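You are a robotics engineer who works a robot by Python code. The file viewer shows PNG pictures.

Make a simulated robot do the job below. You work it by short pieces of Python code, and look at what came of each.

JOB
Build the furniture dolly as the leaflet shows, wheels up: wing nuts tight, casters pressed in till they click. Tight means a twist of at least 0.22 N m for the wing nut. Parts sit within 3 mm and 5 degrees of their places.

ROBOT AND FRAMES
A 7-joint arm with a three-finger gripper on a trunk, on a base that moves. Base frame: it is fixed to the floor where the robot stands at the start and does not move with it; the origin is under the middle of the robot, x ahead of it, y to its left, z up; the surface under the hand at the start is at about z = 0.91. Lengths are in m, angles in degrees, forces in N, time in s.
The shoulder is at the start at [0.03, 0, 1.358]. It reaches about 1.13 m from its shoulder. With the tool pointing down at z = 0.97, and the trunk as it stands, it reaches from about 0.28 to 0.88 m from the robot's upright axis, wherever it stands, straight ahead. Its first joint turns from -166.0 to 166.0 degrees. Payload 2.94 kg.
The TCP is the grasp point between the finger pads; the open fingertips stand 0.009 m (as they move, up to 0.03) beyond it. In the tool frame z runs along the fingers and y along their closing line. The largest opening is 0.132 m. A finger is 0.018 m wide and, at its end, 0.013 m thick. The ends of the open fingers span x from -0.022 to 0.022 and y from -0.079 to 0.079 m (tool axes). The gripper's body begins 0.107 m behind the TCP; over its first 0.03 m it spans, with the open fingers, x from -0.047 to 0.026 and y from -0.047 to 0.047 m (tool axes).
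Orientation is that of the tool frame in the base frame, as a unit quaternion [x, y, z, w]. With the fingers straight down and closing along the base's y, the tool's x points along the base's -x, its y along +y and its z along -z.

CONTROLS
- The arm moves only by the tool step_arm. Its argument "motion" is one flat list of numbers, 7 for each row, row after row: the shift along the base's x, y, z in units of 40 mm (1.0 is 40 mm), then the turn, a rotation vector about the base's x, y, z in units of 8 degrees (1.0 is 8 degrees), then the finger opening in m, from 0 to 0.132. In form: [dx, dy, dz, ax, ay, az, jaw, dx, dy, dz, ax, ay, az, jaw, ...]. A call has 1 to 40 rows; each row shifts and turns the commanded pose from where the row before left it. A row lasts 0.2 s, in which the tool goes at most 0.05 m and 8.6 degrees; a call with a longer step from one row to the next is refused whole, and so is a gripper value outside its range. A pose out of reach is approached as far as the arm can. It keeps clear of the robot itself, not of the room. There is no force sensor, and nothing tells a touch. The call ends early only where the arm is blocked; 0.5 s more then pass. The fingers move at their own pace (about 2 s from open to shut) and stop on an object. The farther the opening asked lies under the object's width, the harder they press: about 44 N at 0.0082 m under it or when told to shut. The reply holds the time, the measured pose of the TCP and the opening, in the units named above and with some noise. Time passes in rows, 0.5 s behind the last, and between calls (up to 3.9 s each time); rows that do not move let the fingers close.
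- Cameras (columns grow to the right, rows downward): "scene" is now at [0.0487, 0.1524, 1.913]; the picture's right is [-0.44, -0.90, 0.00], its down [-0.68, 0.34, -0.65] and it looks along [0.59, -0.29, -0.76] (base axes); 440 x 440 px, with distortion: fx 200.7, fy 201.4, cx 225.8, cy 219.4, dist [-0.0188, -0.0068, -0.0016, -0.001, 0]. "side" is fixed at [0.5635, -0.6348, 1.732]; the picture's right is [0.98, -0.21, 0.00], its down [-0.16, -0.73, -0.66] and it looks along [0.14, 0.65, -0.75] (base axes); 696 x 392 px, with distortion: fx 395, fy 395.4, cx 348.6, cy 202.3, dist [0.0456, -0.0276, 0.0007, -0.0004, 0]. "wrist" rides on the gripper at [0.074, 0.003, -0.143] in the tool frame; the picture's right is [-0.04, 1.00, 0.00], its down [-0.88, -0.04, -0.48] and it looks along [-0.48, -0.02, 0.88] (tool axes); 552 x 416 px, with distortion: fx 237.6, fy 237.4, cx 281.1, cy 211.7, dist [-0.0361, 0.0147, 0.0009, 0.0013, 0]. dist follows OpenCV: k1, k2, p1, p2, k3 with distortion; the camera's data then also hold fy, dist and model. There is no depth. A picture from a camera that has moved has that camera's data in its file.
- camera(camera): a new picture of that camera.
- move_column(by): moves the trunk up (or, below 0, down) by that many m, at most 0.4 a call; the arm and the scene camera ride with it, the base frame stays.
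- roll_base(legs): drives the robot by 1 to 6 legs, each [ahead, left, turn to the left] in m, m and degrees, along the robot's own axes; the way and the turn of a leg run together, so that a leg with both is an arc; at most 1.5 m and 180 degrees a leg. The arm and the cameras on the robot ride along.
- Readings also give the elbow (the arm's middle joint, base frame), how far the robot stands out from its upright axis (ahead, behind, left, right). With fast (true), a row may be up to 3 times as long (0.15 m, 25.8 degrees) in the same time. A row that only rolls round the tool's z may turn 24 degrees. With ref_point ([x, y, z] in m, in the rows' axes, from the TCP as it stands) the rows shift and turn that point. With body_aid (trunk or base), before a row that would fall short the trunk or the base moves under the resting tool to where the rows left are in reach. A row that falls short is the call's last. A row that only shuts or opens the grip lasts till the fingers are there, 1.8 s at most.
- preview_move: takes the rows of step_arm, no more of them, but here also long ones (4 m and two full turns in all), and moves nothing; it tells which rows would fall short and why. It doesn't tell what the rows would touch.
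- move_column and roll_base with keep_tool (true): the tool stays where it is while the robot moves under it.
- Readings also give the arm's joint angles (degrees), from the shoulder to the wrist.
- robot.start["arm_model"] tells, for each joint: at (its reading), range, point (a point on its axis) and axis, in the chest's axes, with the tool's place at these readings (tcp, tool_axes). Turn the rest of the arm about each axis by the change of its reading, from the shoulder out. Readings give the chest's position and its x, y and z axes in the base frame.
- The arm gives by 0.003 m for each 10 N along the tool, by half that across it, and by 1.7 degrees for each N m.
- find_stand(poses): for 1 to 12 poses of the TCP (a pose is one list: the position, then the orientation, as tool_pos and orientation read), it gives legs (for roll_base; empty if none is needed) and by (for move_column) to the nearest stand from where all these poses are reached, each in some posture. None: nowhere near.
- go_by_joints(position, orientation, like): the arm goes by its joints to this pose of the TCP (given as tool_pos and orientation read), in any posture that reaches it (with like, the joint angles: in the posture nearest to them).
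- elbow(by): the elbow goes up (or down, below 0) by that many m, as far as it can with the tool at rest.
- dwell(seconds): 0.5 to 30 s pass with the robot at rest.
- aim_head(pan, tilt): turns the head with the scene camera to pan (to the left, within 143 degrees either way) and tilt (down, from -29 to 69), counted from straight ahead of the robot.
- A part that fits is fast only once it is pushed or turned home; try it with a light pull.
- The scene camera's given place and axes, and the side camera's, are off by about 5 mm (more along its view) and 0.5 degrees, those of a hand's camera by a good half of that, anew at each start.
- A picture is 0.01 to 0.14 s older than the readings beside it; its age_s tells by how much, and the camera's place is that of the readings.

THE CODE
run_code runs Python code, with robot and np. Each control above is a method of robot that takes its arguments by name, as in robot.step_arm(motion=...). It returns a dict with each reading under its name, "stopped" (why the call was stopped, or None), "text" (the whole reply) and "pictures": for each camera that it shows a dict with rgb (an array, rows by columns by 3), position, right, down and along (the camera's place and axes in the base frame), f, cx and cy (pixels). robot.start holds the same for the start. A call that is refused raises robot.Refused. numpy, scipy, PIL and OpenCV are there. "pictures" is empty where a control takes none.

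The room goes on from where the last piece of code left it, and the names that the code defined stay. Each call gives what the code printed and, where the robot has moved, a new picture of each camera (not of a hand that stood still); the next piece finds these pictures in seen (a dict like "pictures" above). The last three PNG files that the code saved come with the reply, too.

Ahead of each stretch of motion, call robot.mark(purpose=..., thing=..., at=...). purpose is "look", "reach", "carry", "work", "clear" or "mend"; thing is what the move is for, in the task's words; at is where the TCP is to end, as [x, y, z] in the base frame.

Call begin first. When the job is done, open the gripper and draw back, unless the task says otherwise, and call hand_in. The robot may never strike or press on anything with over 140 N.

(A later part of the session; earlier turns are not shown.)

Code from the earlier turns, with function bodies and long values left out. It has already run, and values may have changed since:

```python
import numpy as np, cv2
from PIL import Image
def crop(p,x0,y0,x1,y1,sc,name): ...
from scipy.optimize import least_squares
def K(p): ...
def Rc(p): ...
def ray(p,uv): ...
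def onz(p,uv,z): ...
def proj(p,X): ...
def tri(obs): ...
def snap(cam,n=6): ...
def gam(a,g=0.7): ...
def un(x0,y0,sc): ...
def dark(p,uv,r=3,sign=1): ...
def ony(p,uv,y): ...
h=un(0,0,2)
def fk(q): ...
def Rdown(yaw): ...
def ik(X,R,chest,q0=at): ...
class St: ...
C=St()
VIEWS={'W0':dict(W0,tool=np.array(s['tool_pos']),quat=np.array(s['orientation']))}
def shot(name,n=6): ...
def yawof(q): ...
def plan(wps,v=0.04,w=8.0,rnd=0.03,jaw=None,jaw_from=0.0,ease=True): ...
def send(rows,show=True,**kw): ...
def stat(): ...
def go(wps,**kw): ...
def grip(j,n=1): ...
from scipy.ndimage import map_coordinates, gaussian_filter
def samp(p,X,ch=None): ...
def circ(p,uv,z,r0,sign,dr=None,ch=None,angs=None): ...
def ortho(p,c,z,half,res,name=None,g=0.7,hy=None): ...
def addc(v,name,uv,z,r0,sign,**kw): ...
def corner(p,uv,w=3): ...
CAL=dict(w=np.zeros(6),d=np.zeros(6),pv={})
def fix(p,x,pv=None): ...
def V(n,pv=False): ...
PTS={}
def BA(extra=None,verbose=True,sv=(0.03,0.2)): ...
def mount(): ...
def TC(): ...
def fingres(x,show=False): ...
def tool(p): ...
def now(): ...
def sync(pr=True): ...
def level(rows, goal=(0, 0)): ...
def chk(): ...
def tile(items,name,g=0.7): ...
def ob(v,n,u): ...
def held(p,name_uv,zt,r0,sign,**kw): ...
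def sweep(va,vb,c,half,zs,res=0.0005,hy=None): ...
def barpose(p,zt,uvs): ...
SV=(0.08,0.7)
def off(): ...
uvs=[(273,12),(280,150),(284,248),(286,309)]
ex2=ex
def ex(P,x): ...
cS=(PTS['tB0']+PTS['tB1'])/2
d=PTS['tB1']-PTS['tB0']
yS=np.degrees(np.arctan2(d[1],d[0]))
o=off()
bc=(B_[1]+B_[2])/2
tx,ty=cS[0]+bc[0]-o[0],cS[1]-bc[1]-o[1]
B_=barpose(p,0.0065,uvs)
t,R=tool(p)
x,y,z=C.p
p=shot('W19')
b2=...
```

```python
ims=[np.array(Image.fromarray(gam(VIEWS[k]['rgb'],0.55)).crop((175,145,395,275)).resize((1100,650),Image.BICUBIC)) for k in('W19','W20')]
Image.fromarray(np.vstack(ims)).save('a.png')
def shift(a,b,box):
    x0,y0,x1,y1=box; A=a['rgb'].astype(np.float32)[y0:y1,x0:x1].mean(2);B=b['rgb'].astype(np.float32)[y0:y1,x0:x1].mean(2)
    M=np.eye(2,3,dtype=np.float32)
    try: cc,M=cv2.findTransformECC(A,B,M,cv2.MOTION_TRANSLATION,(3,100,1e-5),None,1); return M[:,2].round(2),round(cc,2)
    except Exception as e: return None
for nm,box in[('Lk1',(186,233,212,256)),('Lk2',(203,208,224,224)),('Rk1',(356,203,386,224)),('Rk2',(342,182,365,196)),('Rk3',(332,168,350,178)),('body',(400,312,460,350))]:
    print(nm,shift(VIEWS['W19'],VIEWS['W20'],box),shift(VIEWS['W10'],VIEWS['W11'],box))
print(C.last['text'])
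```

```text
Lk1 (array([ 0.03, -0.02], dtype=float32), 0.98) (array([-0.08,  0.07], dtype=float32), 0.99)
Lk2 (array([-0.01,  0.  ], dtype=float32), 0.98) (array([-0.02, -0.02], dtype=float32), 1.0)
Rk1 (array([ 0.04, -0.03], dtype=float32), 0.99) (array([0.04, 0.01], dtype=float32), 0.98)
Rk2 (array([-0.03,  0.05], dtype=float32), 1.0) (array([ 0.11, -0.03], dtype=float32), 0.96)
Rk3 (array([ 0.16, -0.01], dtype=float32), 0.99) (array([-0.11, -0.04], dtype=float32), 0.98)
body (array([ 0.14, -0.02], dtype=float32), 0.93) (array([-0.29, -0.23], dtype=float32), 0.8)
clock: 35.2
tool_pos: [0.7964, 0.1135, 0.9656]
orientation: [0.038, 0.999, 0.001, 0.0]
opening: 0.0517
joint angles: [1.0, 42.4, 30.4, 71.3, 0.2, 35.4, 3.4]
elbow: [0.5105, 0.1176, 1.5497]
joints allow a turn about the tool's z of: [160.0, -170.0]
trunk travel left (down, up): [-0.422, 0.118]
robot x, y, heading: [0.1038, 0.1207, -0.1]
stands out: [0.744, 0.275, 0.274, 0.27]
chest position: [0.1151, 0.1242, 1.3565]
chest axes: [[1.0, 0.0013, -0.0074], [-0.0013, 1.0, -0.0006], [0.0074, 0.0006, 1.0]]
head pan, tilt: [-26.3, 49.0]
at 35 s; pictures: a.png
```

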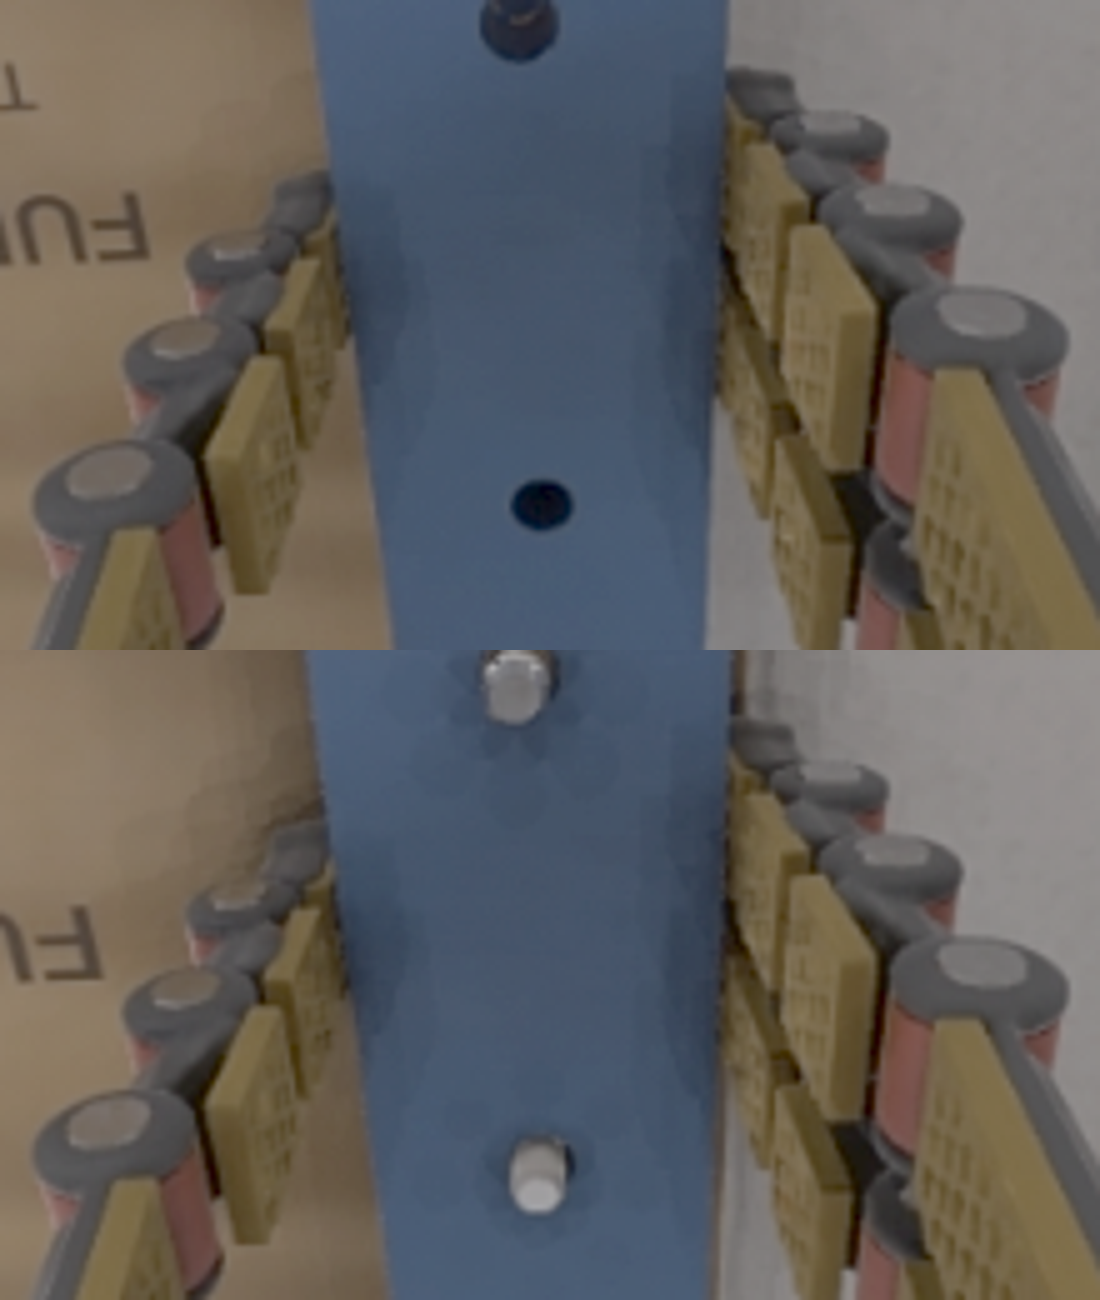

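```python
ims=[]
for k in('n1','n2','n3','n4'):
    a=ortho(V('W0'),PTS[k],0.922,0.03,0.0002,g=0.8);b=ortho(V('W1'),PTS[k],0.922,0.03,0.0002,g=0.8);c=ortho(V('D2'),PTS[k],0.922,0.03,0.0002,g=0.8)
    ims.append(np.vstack([a,b,c]))
im=np.hstack(ims).astype(float); im=np.clip((im-60)*2,0,255).astype(np.uint8)
Image.fromarray(im).save('a.png')
```

```text
at 35 s; pictures: a.png
```

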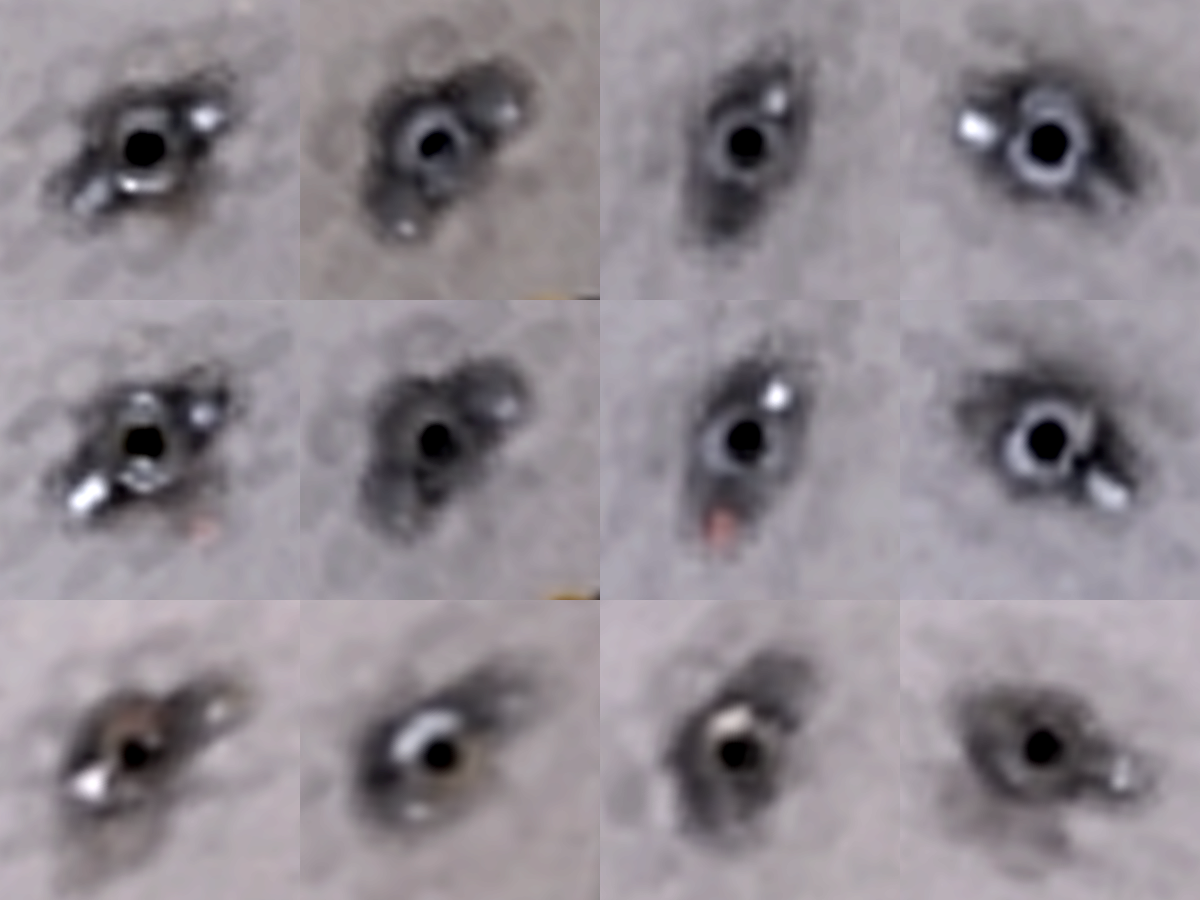

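```python
x,y,z=C.p
robot.mark(purpose='clear',thing='second blue bar',at=[x,y,1.04])
grip(0.068,1); p=shot('W21')
n=PTS['n3']
rows=plan([(x,y,1.04,C.yaw),(0.72,-0.19,1.05,-14),(n[0],n[1],1.03,-24),(n[0],n[1],0.985,-24)],v=0.042,rnd=0.05,jaw=0.036,jaw_from=0.25)
robot.mark(purpose='reach',thing='first wing nut',at=[n[0],n[1],0.945])
send(rows); chk(); p=shot('W22')
Image.fromarray(gam(p['rgb'])).resize((1104,832),Image.BICUBIC).save('a.png')
VIEWS['D3']=snap('side',6); crop(gam(VIEWS['D3']['rgb']),310,105,440,205,8,'c.png')
```

```text
t 36.3 pos [0.7956, 0.1157, 0.9655] err mm [-0.   1.3 -0. ] yaw -4.24/-4.58 tilt [-0.01 -0.23] open 0.0679 q [0.8, 42.6, 30.3, 71.1, -0.1, 35.5, 3.5] chest [0.1128, 0.123, 1.3574]
t 40.6 pos [0.5249, -0.2462, 0.9871] err mm [-0.6  0.7  2.1] yaw -23.43/-24.00 tilt [0.02 0.11] open 0.036 q [43.7, 26.4, 38.8, 89.6, 0.4, 24.9, -20.5] chest [0.1097, 0.1203, 1.3576]
true [ 0.5251 -0.2472  0.989 ] off mm [-0.4 -0.4  4. ] yaw -23.46 (0.54) tilt [-0.03  0.12]
at 41 s; pictures: scene, wrist, side, a.png, c.png
```

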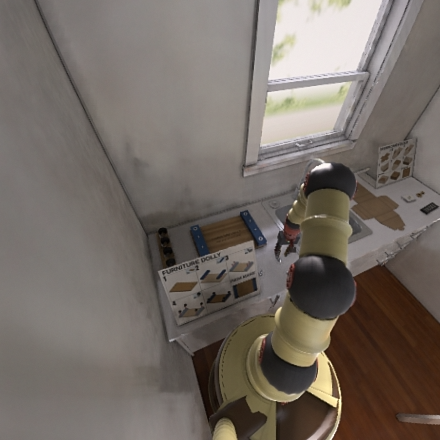

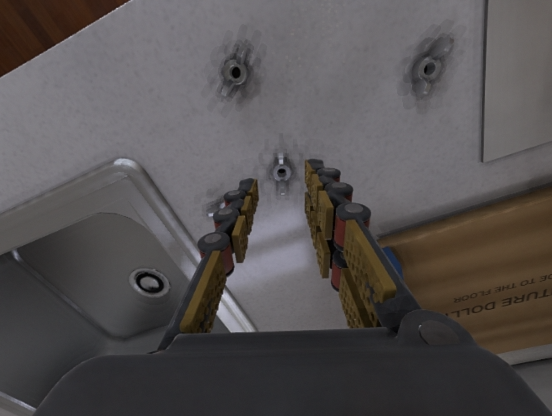

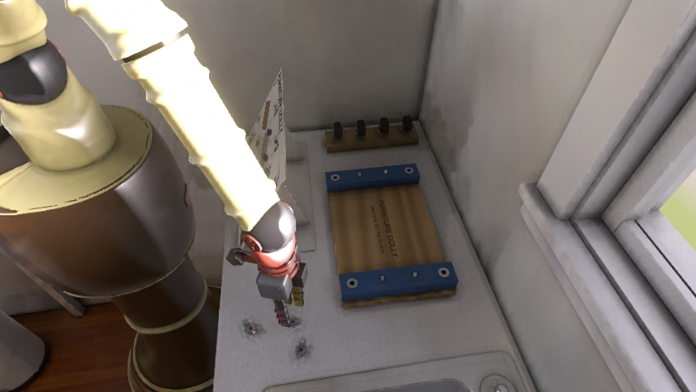

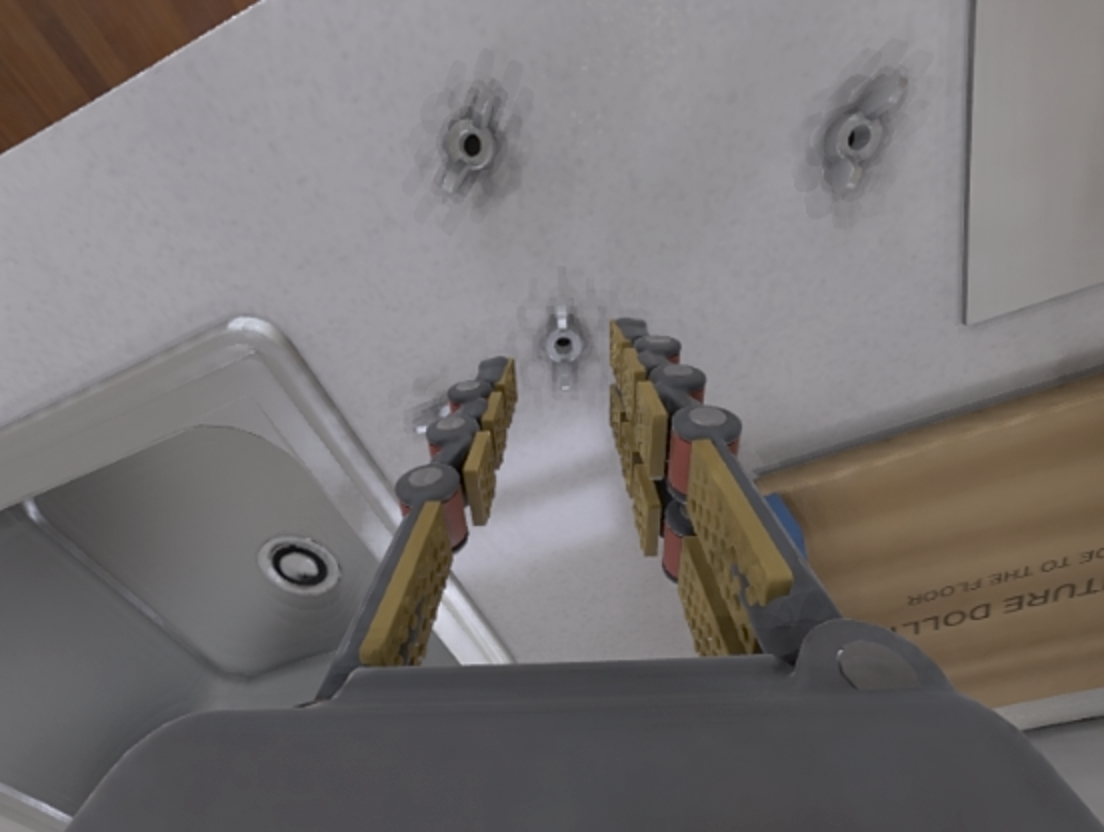

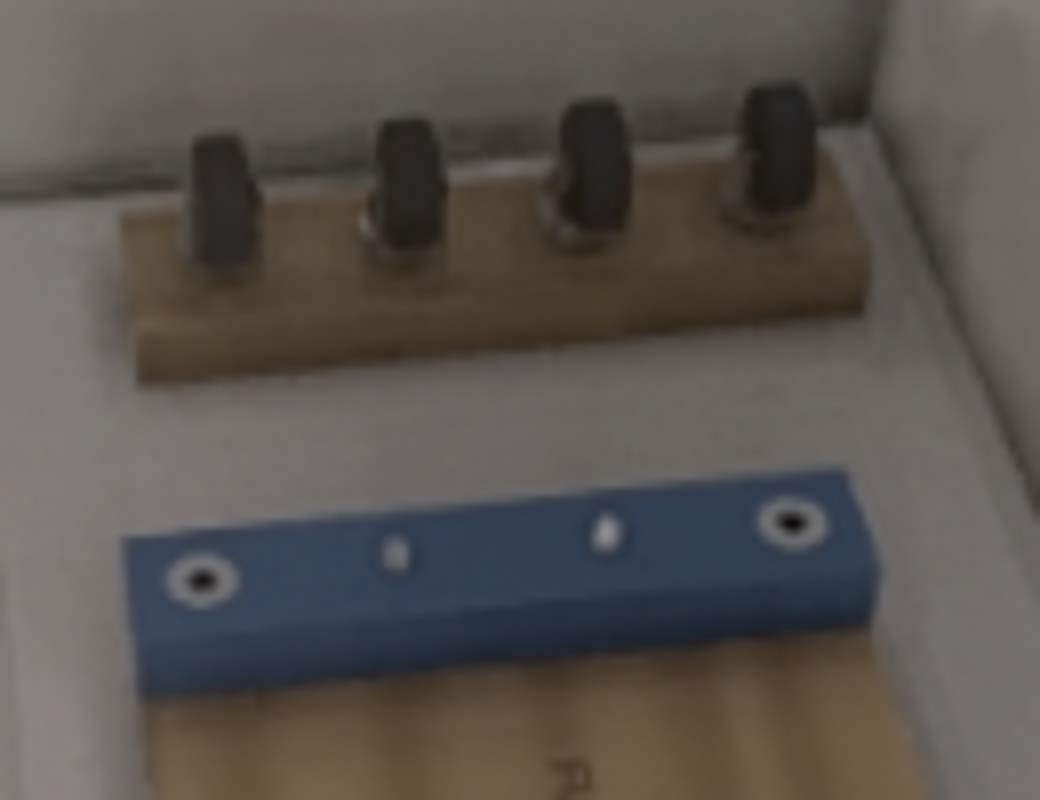

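```python
p=snap('wrist',12); VIEWS['W22']['rgb']=p['rgb']
def tile2(items,name,lo=30,hi=190):
    ims=[]
    for p,u,v,hw,sc in items:
        x0,y0=int(u-hw),int(v-hw); a=np.clip((p['rgb'].astype(float)-lo)/(hi-lo),0,1)**0.8*255
        ims.append(Image.fromarray(a.astype(np.uint8)).crop((x0,y0,x0+2*hw,y0+2*hw)).resize((2*hw*sc,2*hw*sc),Image.BICUBIC)); print('tile origin',x0,y0,'scale',sc)
    W=sum(i.width for i in ims);H=max(i.height for i in ims); o=Image.new('RGB',(W,H));x=0
    for i in ims:o.paste(i,(x,0));x+=i.width
    o.save(name)
tile2([(p,282,174,30,10),(p,235,72,30,10)],'a.png',20,170)
tile2([(p,432,66,40,10)],'b.png',20,150)
```

```text
tile origin 252 144 scale 10
tile origin 205 42 scale 10
tile origin 392 26 scale 10
at 41 s; pictures: a.png, b.png
```

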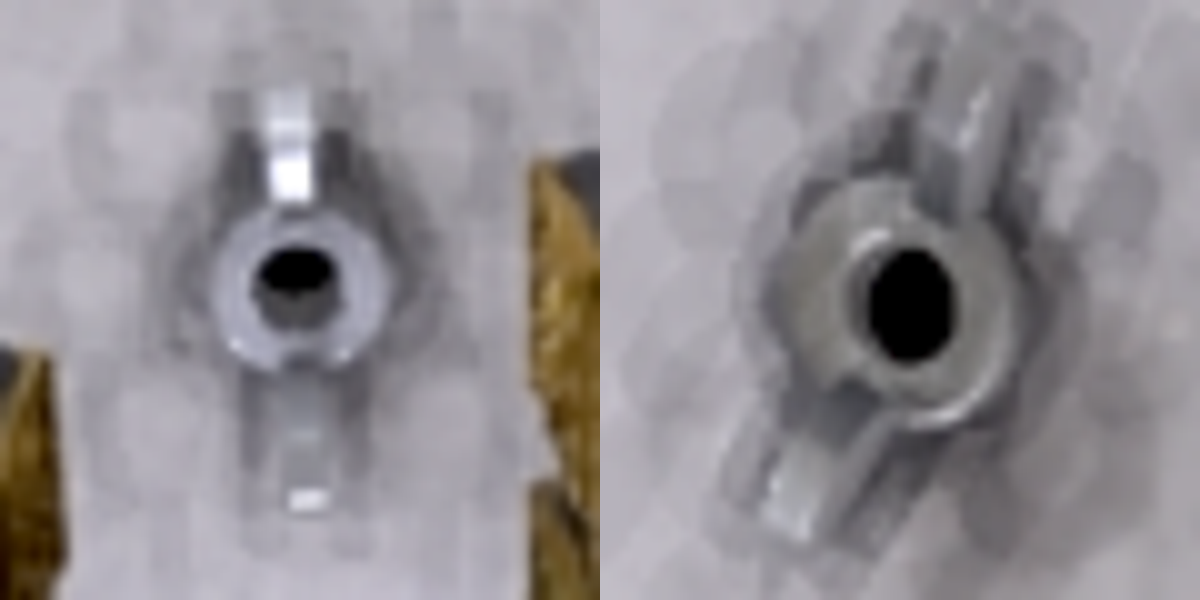

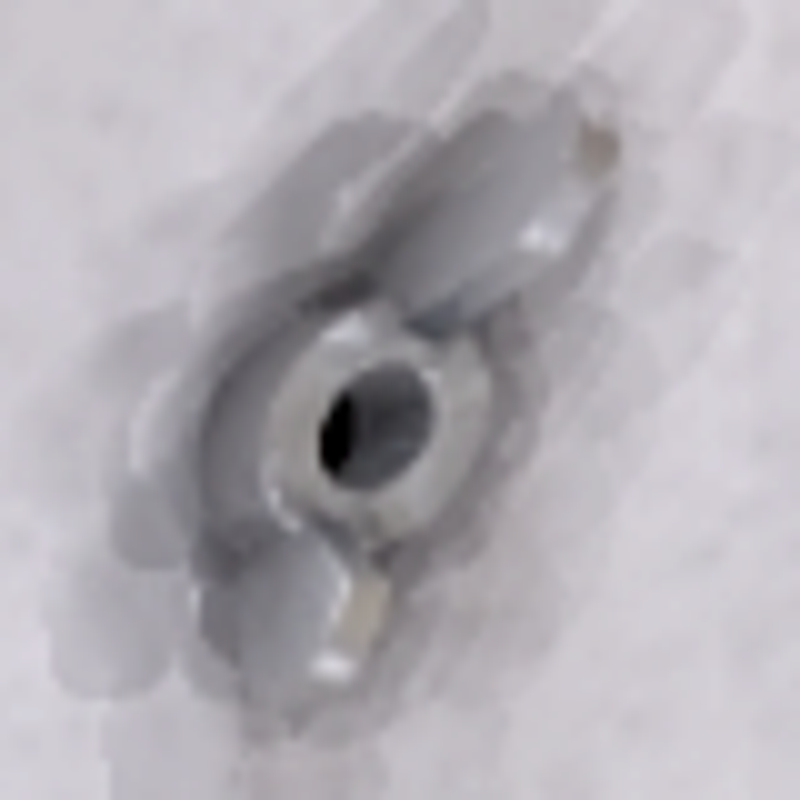

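```python
t1=un(252,144,10);t2=un(205,42,10);t3=un(392,26,10)
ob('W22','n3',t1(297,270));ob('W22','n1',t2(311,305));ob('W22','n2',t3(338,440))
addc('W21','Bs0m',(272,13),0.960,0.012,-1,ch=[1,0,0],angs=np.arange(-110,111,8.));addc('W21','Bs1m',(286,308),0.960,0.012,-1,ch=[1,0,0])
d3=un(310,105,8)
addc('D3','Bs0m',d3(202,580),0.960,0.012,-1,ch=[1,0,0]);addc('D3','Bs1m',d3(793,522),0.960,0.012,-1,ch=[1,0,0])
ob('W20','tB0',un(264,134,20)(282,415))
ex3=ex
def ex(P,x): return np.r_[ex3(P,x),[(P[k][2]-P['As0m'][2])/0.0005 for k in('Bs0m','Bs1m')],(np.linalg.norm(P['Bs0m']-P['Bs1m'])-np.linalg.norm(P['Bs0']-P['Bs1']))/0.0001]
BA(ex,verbose=False,sv=SV); print({k:PTS[k].round(4).tolist() for k in PTS})
P22=V('W22',True)
for z in(0.916,0.918,0.920,0.922): print(z,[((onz(P22,u,z)-PTS[k])[:2]*1000).round(1) for k,u in(('n3',t1(297,290)),('n1',t2(305,297)),('n2',t3(378,425)))])
for k,a,b in(('n3',t1(289,95),t1(308,510)),('n1',t2(385,60),t2(190,530)),('n2',t3(600,150),t3(335,670))):
    A,B=onz(P22,a,0.928),onz(P22,b,0.928);d=B-A; print(k,np.degrees(np.arctan2(d[1],d[0])).round(1),np.linalg.norm(d).round(4),(((A+B)/2-PTS[k])*1000).round(1))
print('hub dia',np.linalg.norm(onz(P22,t1(210,290),0.92)-onz(P22,t1(390,290),0.92)),'hole',np.linalg.norm(onz(P22,t1(252,290),0.92)-onz(P22,t1(343,290),0.92)))
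print('leaflet base',[onz(P22,h(*u),0.913).round(3) for u in[(975,0),(968,323),(1100,283)]])
```

```text
W21 Bs0m [270.26  17.14] r 12.05 e 0.03 [0.691  0.1204 0.96  ]
W21 Bs1m [283.93 306.66] r 12.16 e 0.08 [0.8992 0.1038 0.96  ]
D3 Bs0m [334.81 177.03] r 12.28 e 0.13 [0.6894 0.1291 0.96  ]
D3 Bs1m [408.57 169.84] r 12.15 e 0.25 [0.897  0.1134 0.96  ]
wrist [-0.04  0.41  0.2  -0.82  0.87  2.94] [0.1  0.11 0.09 0.4  0.71 1.24]
side [-0.16  0.26  0.09  0.57  2.35 -2.61] [0.13 0.15 0.11 2.63 2.43 1.58] cost 29.5
{'Ah0': [0.7006, -0.3162, 0.9383], 'Ah1': [0.774, -0.3222, 0.9384], 'As0': [0.6341, -0.3107, 0.9384], 'As1': [0.8412, -0.3279, 0.9383], 'n1': [0.437, -0.2437, 0.9158], 'n2': [0.4998, -0.108, 0.9158], 'n3': [0.5256, -0.2467, 0.9155], 'n4': [0.5366, -0.3121, 0.9162], 'tA0': [0.7338, -0.2138, 0.9684], 'tA1': [0.8071, -0.2198, 0.9684], 'As0m': [0.6672, -0.2085, 0.9593], 'As1m': [0.8744, -0.2255, 0.9593], 'Bh0': [0.7706, 0.2051, 0.9383], 'Bh1': [0.8441, 0.1997, 0.9384], 'Bs0': [0.7038, 0.21, 0.9383], 'Bs1': [0.9111, 0.1949, 0.9384], 'tB0': [0.7611, 0.1154, 0.9683], 'tB1': [0.8346, 0.1098, 0.9685], 'Bs0m': [0.6935, 0.121, 0.9594], 'Bs1m': [0.9007, 0.1047, 0.9593]}
0.916 [array([ 1.6, -0.7]), array([-0.8, -0.1]), array([0.4, 2.9])]
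0.918 [array([ 1. , -0.4]), array([-0.5,  0.2]), array([0. , 1.9])]
0.92 [array([ 0.3, -0.2]), array([-0.3,  0.4]), array([-0.3,  0.8])]
0.922 [array([-0.3,  0.1]), array([-0.1,  0.7]), array([-0.7, -0.2])]
n3 -23.3 0.039 [-0.3  0.3 12.5]
n1 -55.2 0.0349 [ 0.2 -0.2 12.2]
n2 -41.7 0.0347 [ 0.6  2.3 12.2]
hub dia 0.016645235069011093 hole 0.00841469488383027
leaflet base [array([ 0.476, -0.059,  0.913]), array([ 0.602, -0.069,  0.913]), array([ 0.608, -0.013,  0.913])]
at 41 s; pictures: none, as the robot has not moved
```

```python
sync()
n=PTS['n3']
send(level(plan([(n[0],n[1],0.944,-23.5)],v=0.016,jaw=0.032)))
chk(); p=shot('W23')
tile2([(p,282,190,50,8)],'a.png',20,190)
print('tcp axis at hub top',((proj(TC(),[0,0,now()[0][2]-0.921])[0]+.5-(232,140))*8-.5).round(0))
```

```text
true [ 0.5251 -0.2472  0.989 ] off mm [-0.4 -0.4  4. ] yaw -23.46 (0.54) tilt [-0.03  0.12]
t 42.5 pos [0.5243, -0.2462, 0.9392] err mm [-1.3  0.5 -4.8] yaw -23.43/-23.50 tilt [0.14 0.09] open 0.0319 q [43.7, 31.3, 40.4, 86.7, 0.8, 21.2, -20.9] chest [0.1098, 0.12, 1.3576]
true [ 0.5255 -0.2473  0.9397] off mm [-0.1 -0.6 -4.3] yaw -23.47 (0.03) tilt [0.26 0.02]
tile origin 232 140 scale 8
tcp axis at hub top [395. 435.]
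at 43 s; pictures: scene, wrist, side, a.png
```

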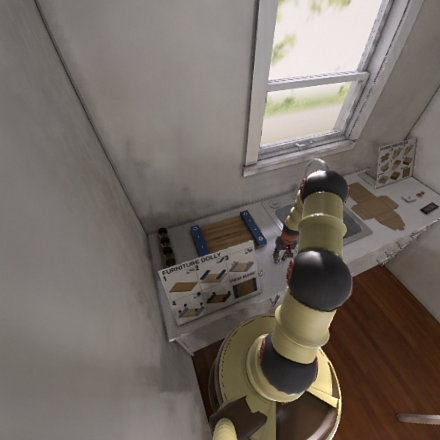

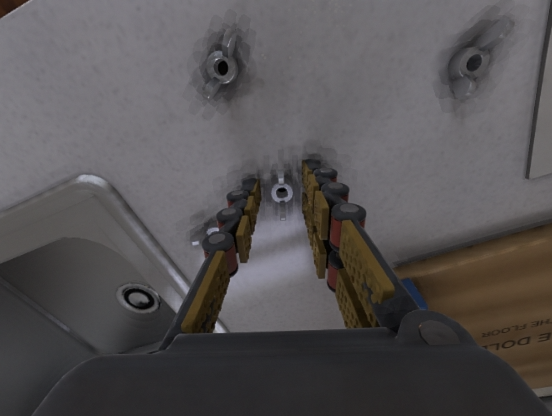

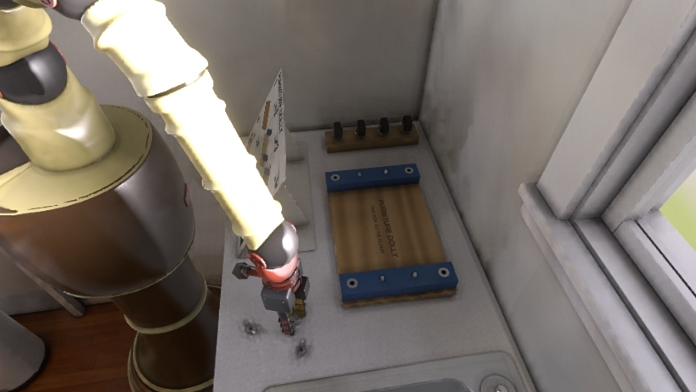

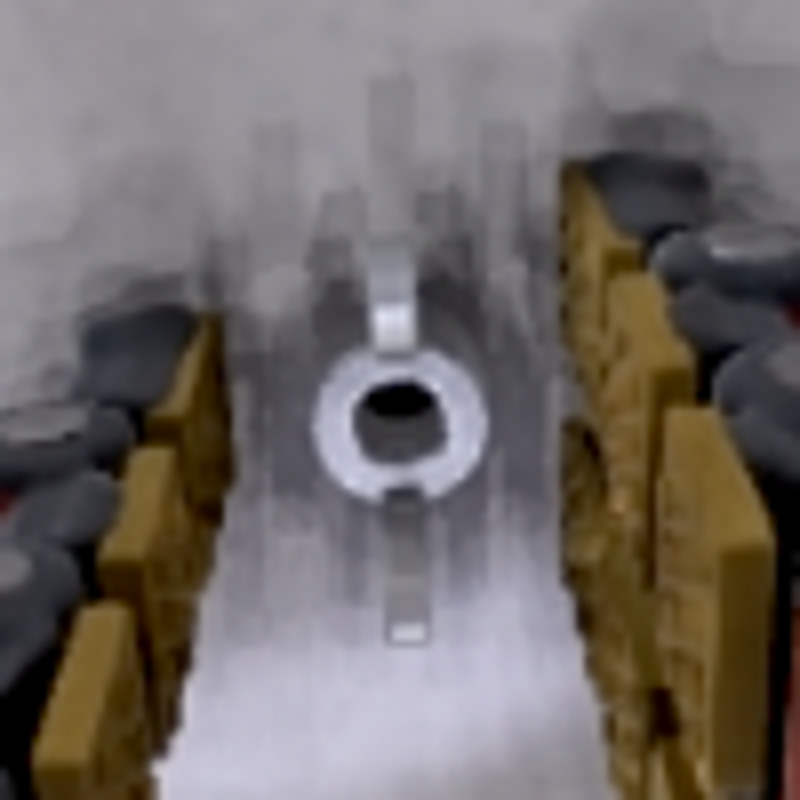

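```python
C.p=C.p+np.array([0.0005,-0.0006,-0.0039])
send([[0,0,0.002/.04,0,0,0,0.0],[0,0,0,0,0,0,0.0]]); chk(); pa=shot('W24')
robot.mark(purpose='carry',thing='first wing nut to the near stud of the first bar',at=[0.7338,-0.2138,1.0])
go([(C.p[0],C.p[1],0.975,C.yaw)],v=0.02); chk(); pb=shot('W25')
tile2([(pa,282,190,35,8),(pb,282,190,35,8)],'a.png',20,190)
```

```text
t 43.5 pos [0.5236, -0.2476, 0.9408] err mm [-2.5 -0.3 -1.3] yaw -23.65/-23.50 tilt [0. 0.] open 0.0158 q [43.7, 31.1, 40.3, 86.9, 0.1, 21.3, -20.0] chest [0.1098, 0.12, 1.3576]
true [ 0.5245 -0.2471  0.9414] off mm [-1.6  0.2 -0.7] yaw -23.69 (-0.19) tilt [-0.01 -0.14]
t 44.4 pos [0.5254, -0.2465, 0.9737] err mm [-0.7  0.8 -1.3] yaw -23.65/-23.50 tilt [0. 0.] open 0.0151 q [43.6, 27.6, 39.3, 88.9, 0.1, 23.9, -19.9] chest [0.1093, 0.1206, 1.3576]
true [ 0.5248 -0.2477  0.9757] off mm [-1.3 -0.4  0.7] yaw -23.63 (-0.13) tilt [0.14 0.01]
tile origin 247 155 scale 8
tile origin 247 155 scale 8
at 44 s; pictures: scene, wrist, side, a.png
```

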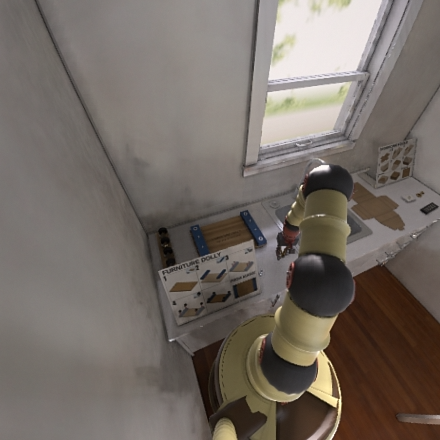

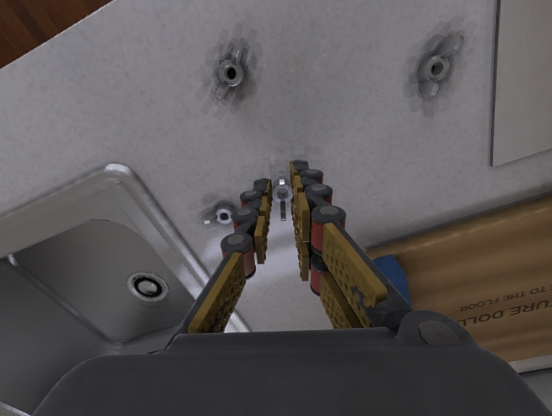

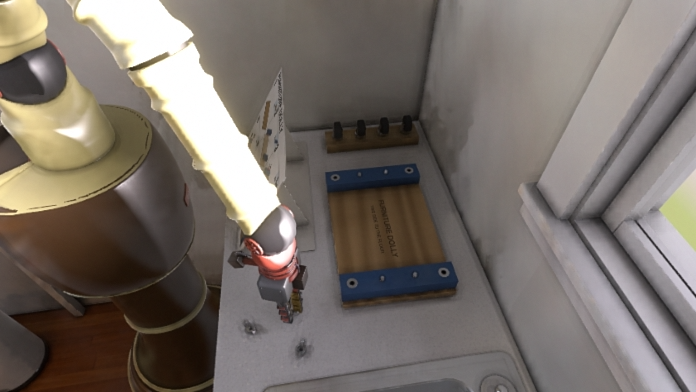

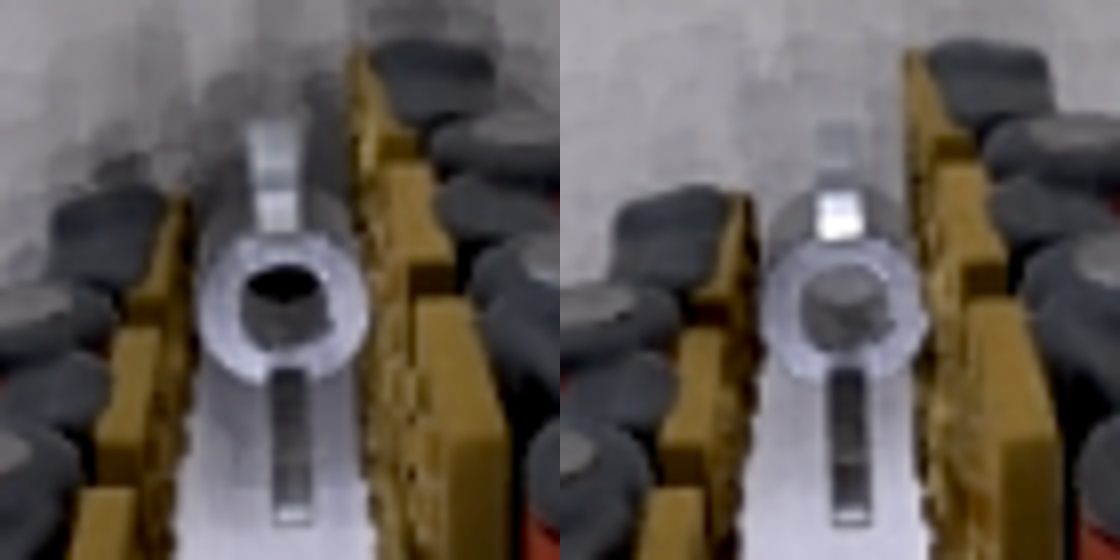

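```python
def nutpose(p,zt,uv=(282,193.5)):
    q=TC(); q['rgb']=p['rgb']
    u,rr,e,c=circ(q,uv,zt,0.0041,1,dr=0.002,angs=np.r_[30:151:10,210:331:10].astype(float)); print('nut hole',(c*1000).round(2),round(rr*1000,2),round(e,2)); return c
NUT=nutpose(VIEWS['W25'],0.0204); nutpose(VIEWS['W24'],0.0204)
def aim(tgt,yaw,loc): return (np.array(tgt)-Rdown(yaw)@loc)[:2]
tx,ty=aim(PTS['tA0'],135,NUT)
go([(0.56,-0.245,1.03,20),(tx-0.03,ty-0.005,1.035,115),(tx,ty,1.016,135)],v=0.03,w=8.4,rnd=0.05)
chk(); p=shot('W26'); nutpose(p,0.0204)
Image.fromarray(gam(p['rgb'])).resize((1104,832),Image.BICUBIC).save('a.png')
tile2([(p,282,185,35,12)],'b.png',10,170)
print(C.last['text'])
```

```text
nut hole [-0.37  0.9  20.4 ] 4.53 0.21
nut hole [-0.27  0.79 20.4 ] 4.42 0.15
t 48.8 pos [0.7321, -0.2126, 1.0164] err mm [-2.6  0.9  0.4] yaw 134.57/135.00 tilt [0.13 0.32] open 0.0151 q [29.7, 41.1, 28.1, 68.6, 0.6, 41.9, -164.6] chest [0.1119, 0.1194, 1.3576]
true [ 0.7307 -0.2143  1.0171] off mm [-4.  -0.9  1.1] yaw 134.52 (-0.48) tilt [-0.01  0.24]
nut hole [ 0.12  1.01 20.4 ] 3.91 0.19
tile origin 247 150 scale 12
clock: 48.8
tool_pos: [0.7321, -0.2126, 1.0164]
orientation: [0.922, -0.386, 0.0, -0.003]
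opening: 0.0151
joint angles: [29.7, 41.1, 28.1, 68.6, 0.6, 41.9, -164.6]
elbow: [0.4544, -0.0618, 1.5688]
joints allow a turn about the tool's z of: [330.0, 0.0]
trunk travel left (down, up): [-0.422, 0.118]
robot x, y, heading: [0.1036, 0.1207, -0.1]
stands out: [0.699, 0.275, 0.27, 0.417]
chest position: [0.1119, 0.1194, 1.3576]
chest axes: [[1.0, 0.0013, -0.0056], [-0.0013, 1.0, 0.002], [0.0056, -0.002, 1.0]]
head pan, tilt: [-26.4, 49.0]
at 49 s; pictures: scene, wrist, side, a.png, b.png
```

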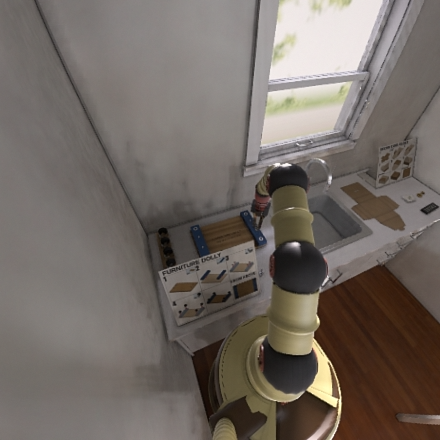

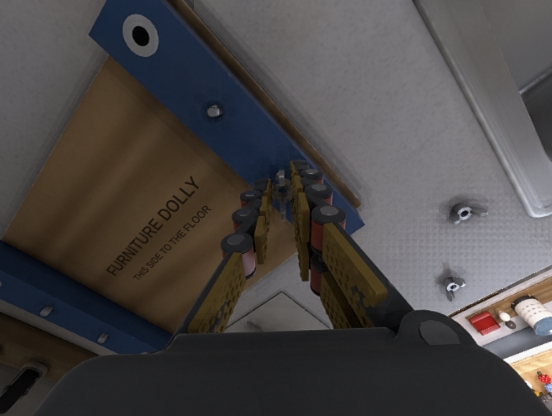

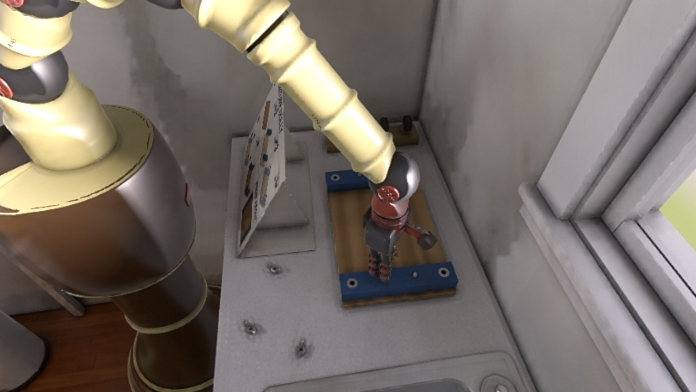

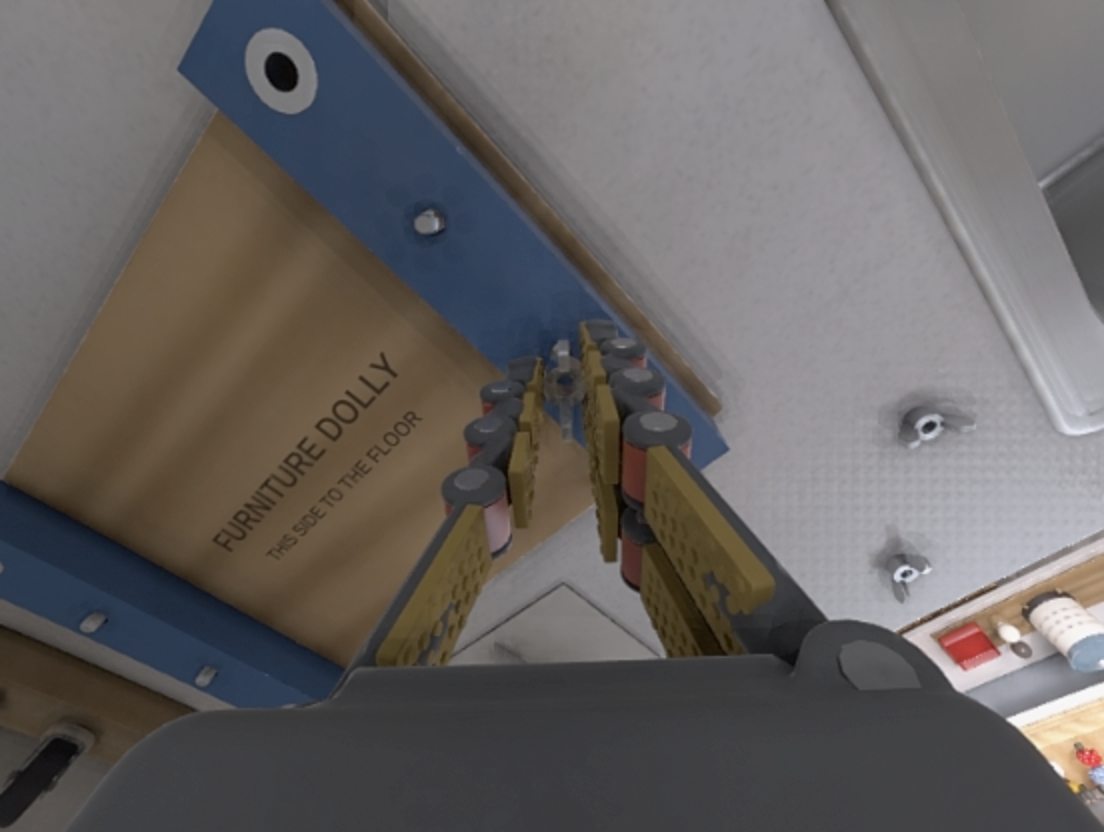

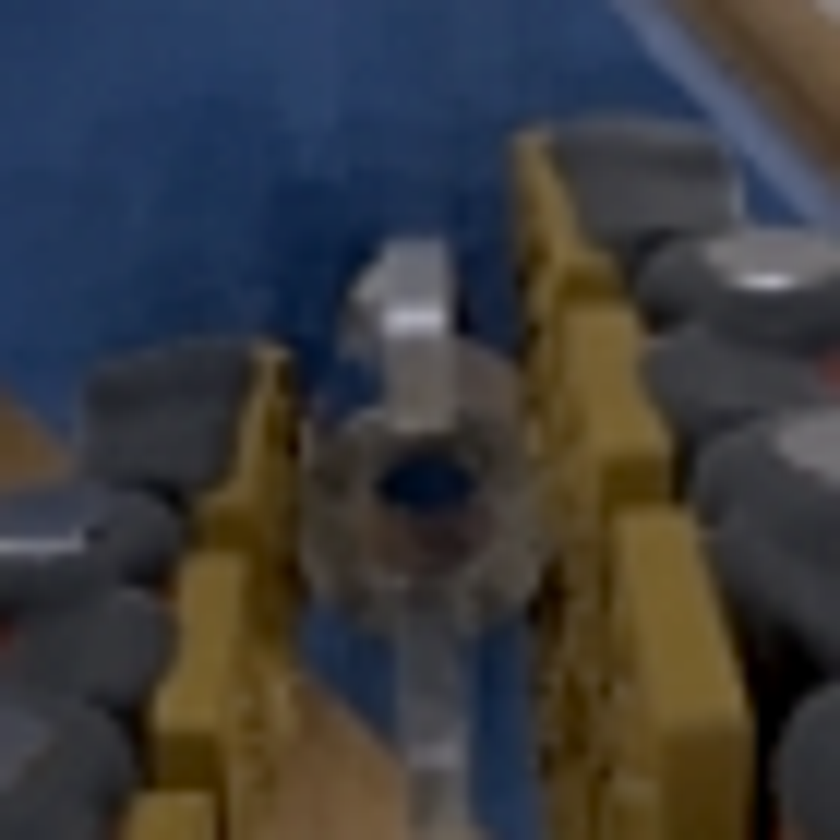

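```python
P26=VIEWS['W26']
print({k:proj(V('W26'),PTS[k])[0].round(1) for k in('As1m','tA1','tA0','n4','n1','tB0','tB1')})
tile2([(P26,214,111,10,20),(P26,464,213,10,20),(P26,452,287,10,20)],'a.png',10,190)
tile2([(P26,46,311,10,20),(P26,102,338,10,20)],'b.png',10,190)
addc('W26','As1m',(140,35),0.9593,0.012,-1,ch=[1,0,0])
```

```text
{'As1m': array([135.9,  31.4]), 'tA1': array([209.4, 109.4]), 'tA0': array([277.7, 177.3]), 'n4': array([459.2, 209.7]), 'n1': array([448.6, 282.6]), 'tB0': array([ 97.2, 340.1]), 'tB1': array([ 38.9, 313.2])}
tile origin 204 101 scale 20
tile origin 454 203 scale 20
tile origin 442 277 scale 20
tile origin 36 301 scale 20
tile origin 92 328 scale 20
W26 As1m [140.3  35.8] r 12.22 e 0.05 [ 0.8745 -0.2258  0.9593]
at 49 s; pictures: a.png, b.png
```

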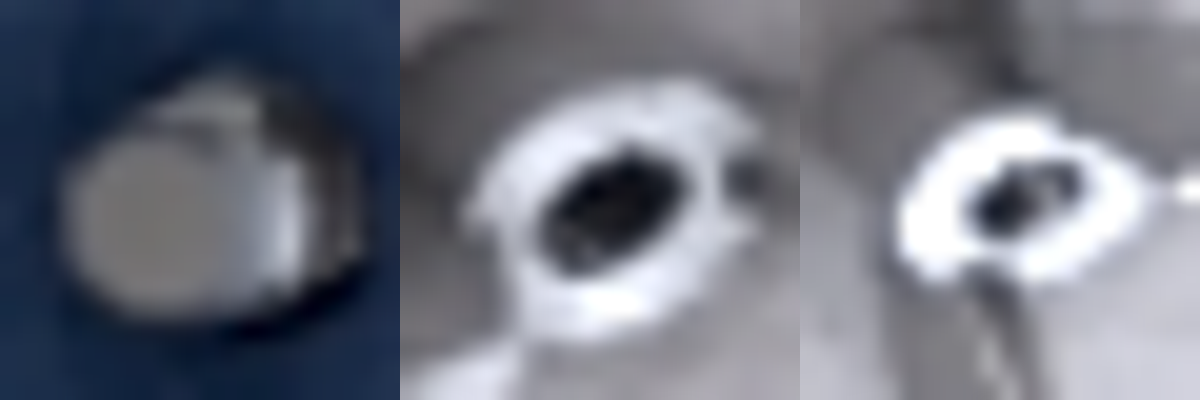

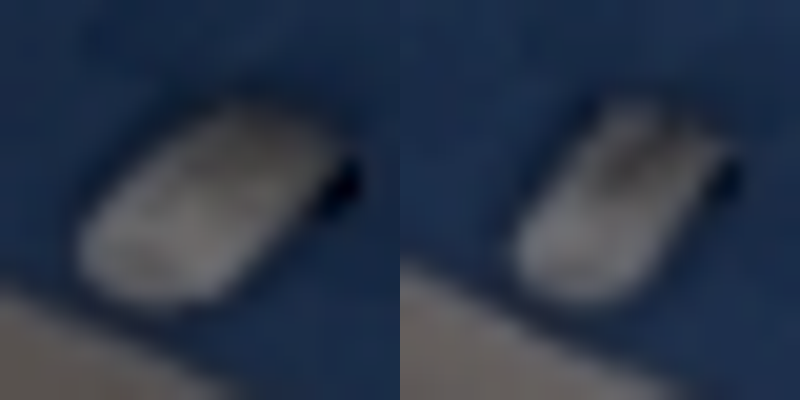

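```python
ob('W26','tA1',un(204,101,20)(148,225));ob('W26','tB1',un(36,301,20)(135,265));ob('W26','tB0',un(92,328,20)(165,272))
ob('W26','n4t',un(454,203,20)(212,212));ob('W26','n1t',un(442,277,20)(226,200))
ob('W22','n1t',t2(305,297))
ex4=ex
def ex(P,x): return np.r_[ex4(P,x),(P['n1t'][:2]-P['n1'][:2])/0.0004]
BA(ex,verbose=True,sv=SV)
def truetool(p):
    # p: camera with corrections applied
    T=TC(); R=Rc(p)@Rc(T).T; return p['position']-R@T['position'],R
t,R=truetool(V('W26',True)); print(t.round(4),np.degrees(R[:2,2]).round(2))
X=t+R@(NUT+[0,0,0.01]); print(X.round(4),((PTS['tA0']-X)*1000).round(1))
print('pred stud in tile',((proj(V('W26',True),PTS['tA0'])[0]+.5-(247,150))*12-.5).round(0),'if centred',((proj(TC(),[NUT[0],NUT[1],t[2]-PTS['tA0'][2]])[0]+.5-(247,150))*12-.5).round(0))
```

```text
wrist [ 0.03  0.31  0.22 -0.53  0.96  2.71] [0.09 0.09 0.08 0.36 0.69 1.22]
side [-0.15  0.19  0.16  1.34  2.54 -2.47] [0.13 0.14 0.11 2.48 2.32 1.54] cost 38.9
Ah0 [ 0.7002 -0.3162  0.9385] [0.4 0.3 1.5]
Ah1 [ 0.7737 -0.3223  0.9385] [0.5 0.4 1.5]
As0 [ 0.6337 -0.3106  0.9385] [0.4 0.4 1.5]
As0m [ 0.6664 -0.2084  0.9592] [0.4 0.5 1.5]
As1 [ 0.8406 -0.328   0.9386] [0.6 0.4 1.5]
As1m [ 0.8733 -0.2257  0.9592] [0.6 0.4 1.5]
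Bh0 [0.7702 0.2051 0.9385] [0.5 0.5 1.5]
Bh1 [0.8438 0.1996 0.9385] [0.6 0.5 1.5]
Bs0 [0.7035 0.21   0.9385] [0.5 0.5 1.5]
Bs0m [0.6933 0.1212 0.9593] [0.6 0.7 1.6]
Bs1 [0.9105 0.1947 0.9386] [0.6 0.5 1.5]
Bs1m [0.9002 0.1046 0.9592] [0.7 0.7 1.5]
n1 [ 0.4366 -0.2437  0.9167] [0.5 0.5 1.7]
n1t [ 0.4364 -0.2434  0.9215] [0.5 0.5 1.9]
n2 [ 0.4995 -0.1084  0.9166] [0.5 0.7 1.7]
n3 [ 0.5251 -0.2468  0.9163] [0.5 0.4 1.7]
n4 [ 0.5361 -0.312   0.917 ] [0.6 0.5 1.7]
tA0 [ 0.7337 -0.2137  0.9683] [0.4 0.3 1.4]
tA1 [ 0.8071 -0.2197  0.9683] [0.4 0.3 1.4]
tB0 [0.7607 0.1153 0.9684] [0.4 0.5 1.4]
tB1 [0.8344 0.1095 0.9683] [0.5 0.5 1.4]
W0 [ 0.06 -0.01  0.01 -0.05  0.55  0.34] big {}
W1 [ 0.07 -0.04 -0.02  0.81  0.53 -0.32] big {}
W2 [-0.01 -0.02 -0.01  0.16 -0.22  0.71] big {}
D0 [0.] big {}
W3 [-0.01 -0.    0.01  0.07  0.06 -0.63] big {}
W13 [ 0.02 -0.01 -0.01 -0.02  0.35 -0.46] big {}
W5 [ 0.01  0.    0.02 -0.08  0.13 -0.01] big {}
W6 [-0.   -0.01 -0.    0.17 -0.08  0.03] big {}
W8 [-0.04  0.01 -0.01 -0.1  -1.1  -0.38] big {}
W11 [ 0.01 -0.02 -0.    0.32  0.21  0.21] big {}
W12 [ 0.01  0.04 -0.01 -0.91  0.3  -0.08] big {}
D2 [0.] big {}
W14 [-0.01  0.05  0.   -0.58 -0.25 -0.29] big {}
W22 [-0.    0.01  0.1  -0.37 -0.23  0.4 ] big {}
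W21 [ 0.02 -0.01  0.01 -0.07  0.55  0.37] big {}
D3 [0.] big {}
W20 [-0.02  0.01 -0.01 -0.3  -0.69 -0.05] big {}
W26 [ 0.01 -0.1  -0.13  1.09 -0.27  0.19] big {}
[ 0.7322 -0.2145  1.0172] [0.1  0.25]
[ 0.7313 -0.2147  0.9868] [  2.4   1.  -18.5]
pred stud in tile [391. 353.] if centred [424. 364.]
at 49 s; pictures: none, as the robot has not moved
```

```python
ZD=0.9312
def patch(p,c,half,res=0.0004):
    a=ortho(p,c,c[2],half,res,g=1.0).astype(np.float32).mean(2); return a
def inview(p,c,m=8):
    q=(np.array(c)-p['position'])@Rc(p)
    if q[2]<0.03 or np.hypot(q[0],q[1])/q[2]>1.6: return False
    u=proj(p,c)[0]; return m<u[0]<552-m and m<u[1]<335
LM={}
ref=V('W26',True)
for i,(x,y) in enumerate([(0.790,-0.108),(0.792,-0.075),(0.794,-0.04),(0.796,-0.005)]):
    LM['txt%d'%i]=dict(c=np.array([x-0.008,y,ZD]),half=0.018)
def mkref(v,keys):
    for k in keys: LM[k]['T']=patch(V(v,True),LM[k]['c'],LM[k]['half'])
mkref('W5',['txt0','txt1']);mkref('W13',['txt2','txt3'])
def match(p,L,m=0.005,res=0.0004):
    I=patch(p,L['c'],L['half']+m); f=lambda a:gaussian_filter(a,1)-gaussian_filter(a,10)
    S=cv2.matchTemplate(f(I),f(L['T']),cv2.TM_CCOEFF_NORMED); i,j=np.unravel_index(S.argmax(),S.shape)
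    if not(0<i<S.shape[0]-1 and 0<j<S.shape[1]-1): return None,0
    di=(S[i-1,j]-S[i+1,j])/(2*(S[i-1,j]-2*S[i,j]+S[i+1,j]));dj=(S[i,j-1]-S[i,j+1])/(2*(S[i,j-1]-2*S[i,j]+S[i,j+1]))
    return proj(p,L['c']+[(i+di)*res-m,(j+dj)*res-m,0])[0],S.max()
def locate(v,rings=('As0m','As1m','Bs0m','Bs1m'),extra=(),txt=True,pr=True):
    p=V(v); ob_=[]
    for k in rings:
        c=PTS[k]
        if not inview(p,c,16) or np.linalg.norm(c[:2]-p['position'][:2])>0.26: continue
        try: u,rr,e,_=circ(p,proj(p,c)[0],c[2],0.012,-1,ch=[1,0,0])
        except Exception: continue
        if e<0.16 and abs(rr-0.012)<0.0005: ob_.append((k,c,u,0.25))
    if txt:
        for k,L in LM.items():
            if 'T' in L and inview(p,L['c'],25):
                u,sc=match(p,L)
                if sc>0.7: ob_.append((k,L['c'],u,0.7))
    for k,u in extra: ob_.append((k,PTS[k],np.array(u),0.3))
    def f(x): 
        q=fix(VIEWS[v],CAL['w'],x); return np.concatenate([(proj(q,c)[0]-u)/sg for k,c,u,sg in ob_]+[x[:3]/0.09,x[3:]/0.9])
    o=least_squares(f,np.zeros(6),loss='soft_l1',f_scale=2); CAL['pv'][v]=o.x
    t,R=truetool(V(v,True))
    if pr: print(v,'fix',o.x.round(2),{k:(o.fun[2*i:2*i+2]*sg).round(1).tolist() for i,(k,c,u,sg) in enumerate(ob_)},'tool',t.round(4),'off',((t-C.p)*1000).round(1),'tilt',np.degrees(R[:2,2]).round(2))
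    return t,R
pv26=CAL['pv']['W26'].copy()
t,R=locate('W26',extra=[('tA1',un(204,101,20)(148,225))]); X=t+R@(NUT+[0,0,0.01]); print(((PTS['tA0']-X)*1000).round(1))
x,y,z=C.p
go([(x+0.0014,y+0.0006,z-0.014,C.yaw)],v=0.006); chk(); p=shot('W27')
t,R=locate('W27'); X=t+R@(NUT+[0,0,0.01]); print(((PTS['tA0']-X)*1000).round(1))
tile2([(p,282,185,25,14),(p,205,113,12,20)],'b.png',10,170); print(((proj(V('W27',True),PTS['tA1'])[0]+.5-(193,101))*20-.5).round(0))
```

```text
W26 fix [ 0.07 -0.03 -0.07  1.15 -0.68  1.  ] {'As1m': [0.0, 0.0], 'txt0': [-0.0, -0.1], 'txt1': [0.0, -0.1], 'txt2': [-1.0, 0.6], 'txt3': [-0.9, 0.5], 'tA1': [0.1, -0.2]} tool [ 0.732  -0.2148  1.0182] off [-2.7 -1.3  2.2] tilt [0.03 0.31]
[  2.6   1.3 -19.4]
t 49.8 pos [0.7341, -0.2119, 1.0007] err mm [-2.   1.  -1.3] yaw 134.46/135.00 tilt [-0.02  0.26] open 0.0151 q [29.4, 42.8, 28.2, 67.7, 0.5, 41.1, -164.2] chest [0.112, 0.1193, 1.3576]
true [ 0.7342 -0.2124  1.0011] off mm [-1.9  0.5 -0.9] yaw 134.50 (-0.50) tilt [0.12 0.25]
W27 fix [ 0.09  0.04 -0.1  -0.64 -1.07  1.31] {'As1m': [0.2, -0.1], 'txt0': [-0.1, 0.1], 'txt1': [0.0, 0.0], 'txt2': [-1.1, 0.8], 'txt3': [-1.0, 0.7]} tool [ 0.7336 -0.2131  1.0025] off [-2.5 -0.3  0.5] tilt [0.08 0.34]
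[ 1.  -0.4 -3.8]
tile origin 257 160 scale 14
tile origin 193 101 scale 20
[319. 265.]
at 50 s; pictures: scene, wrist, side, b.png
```

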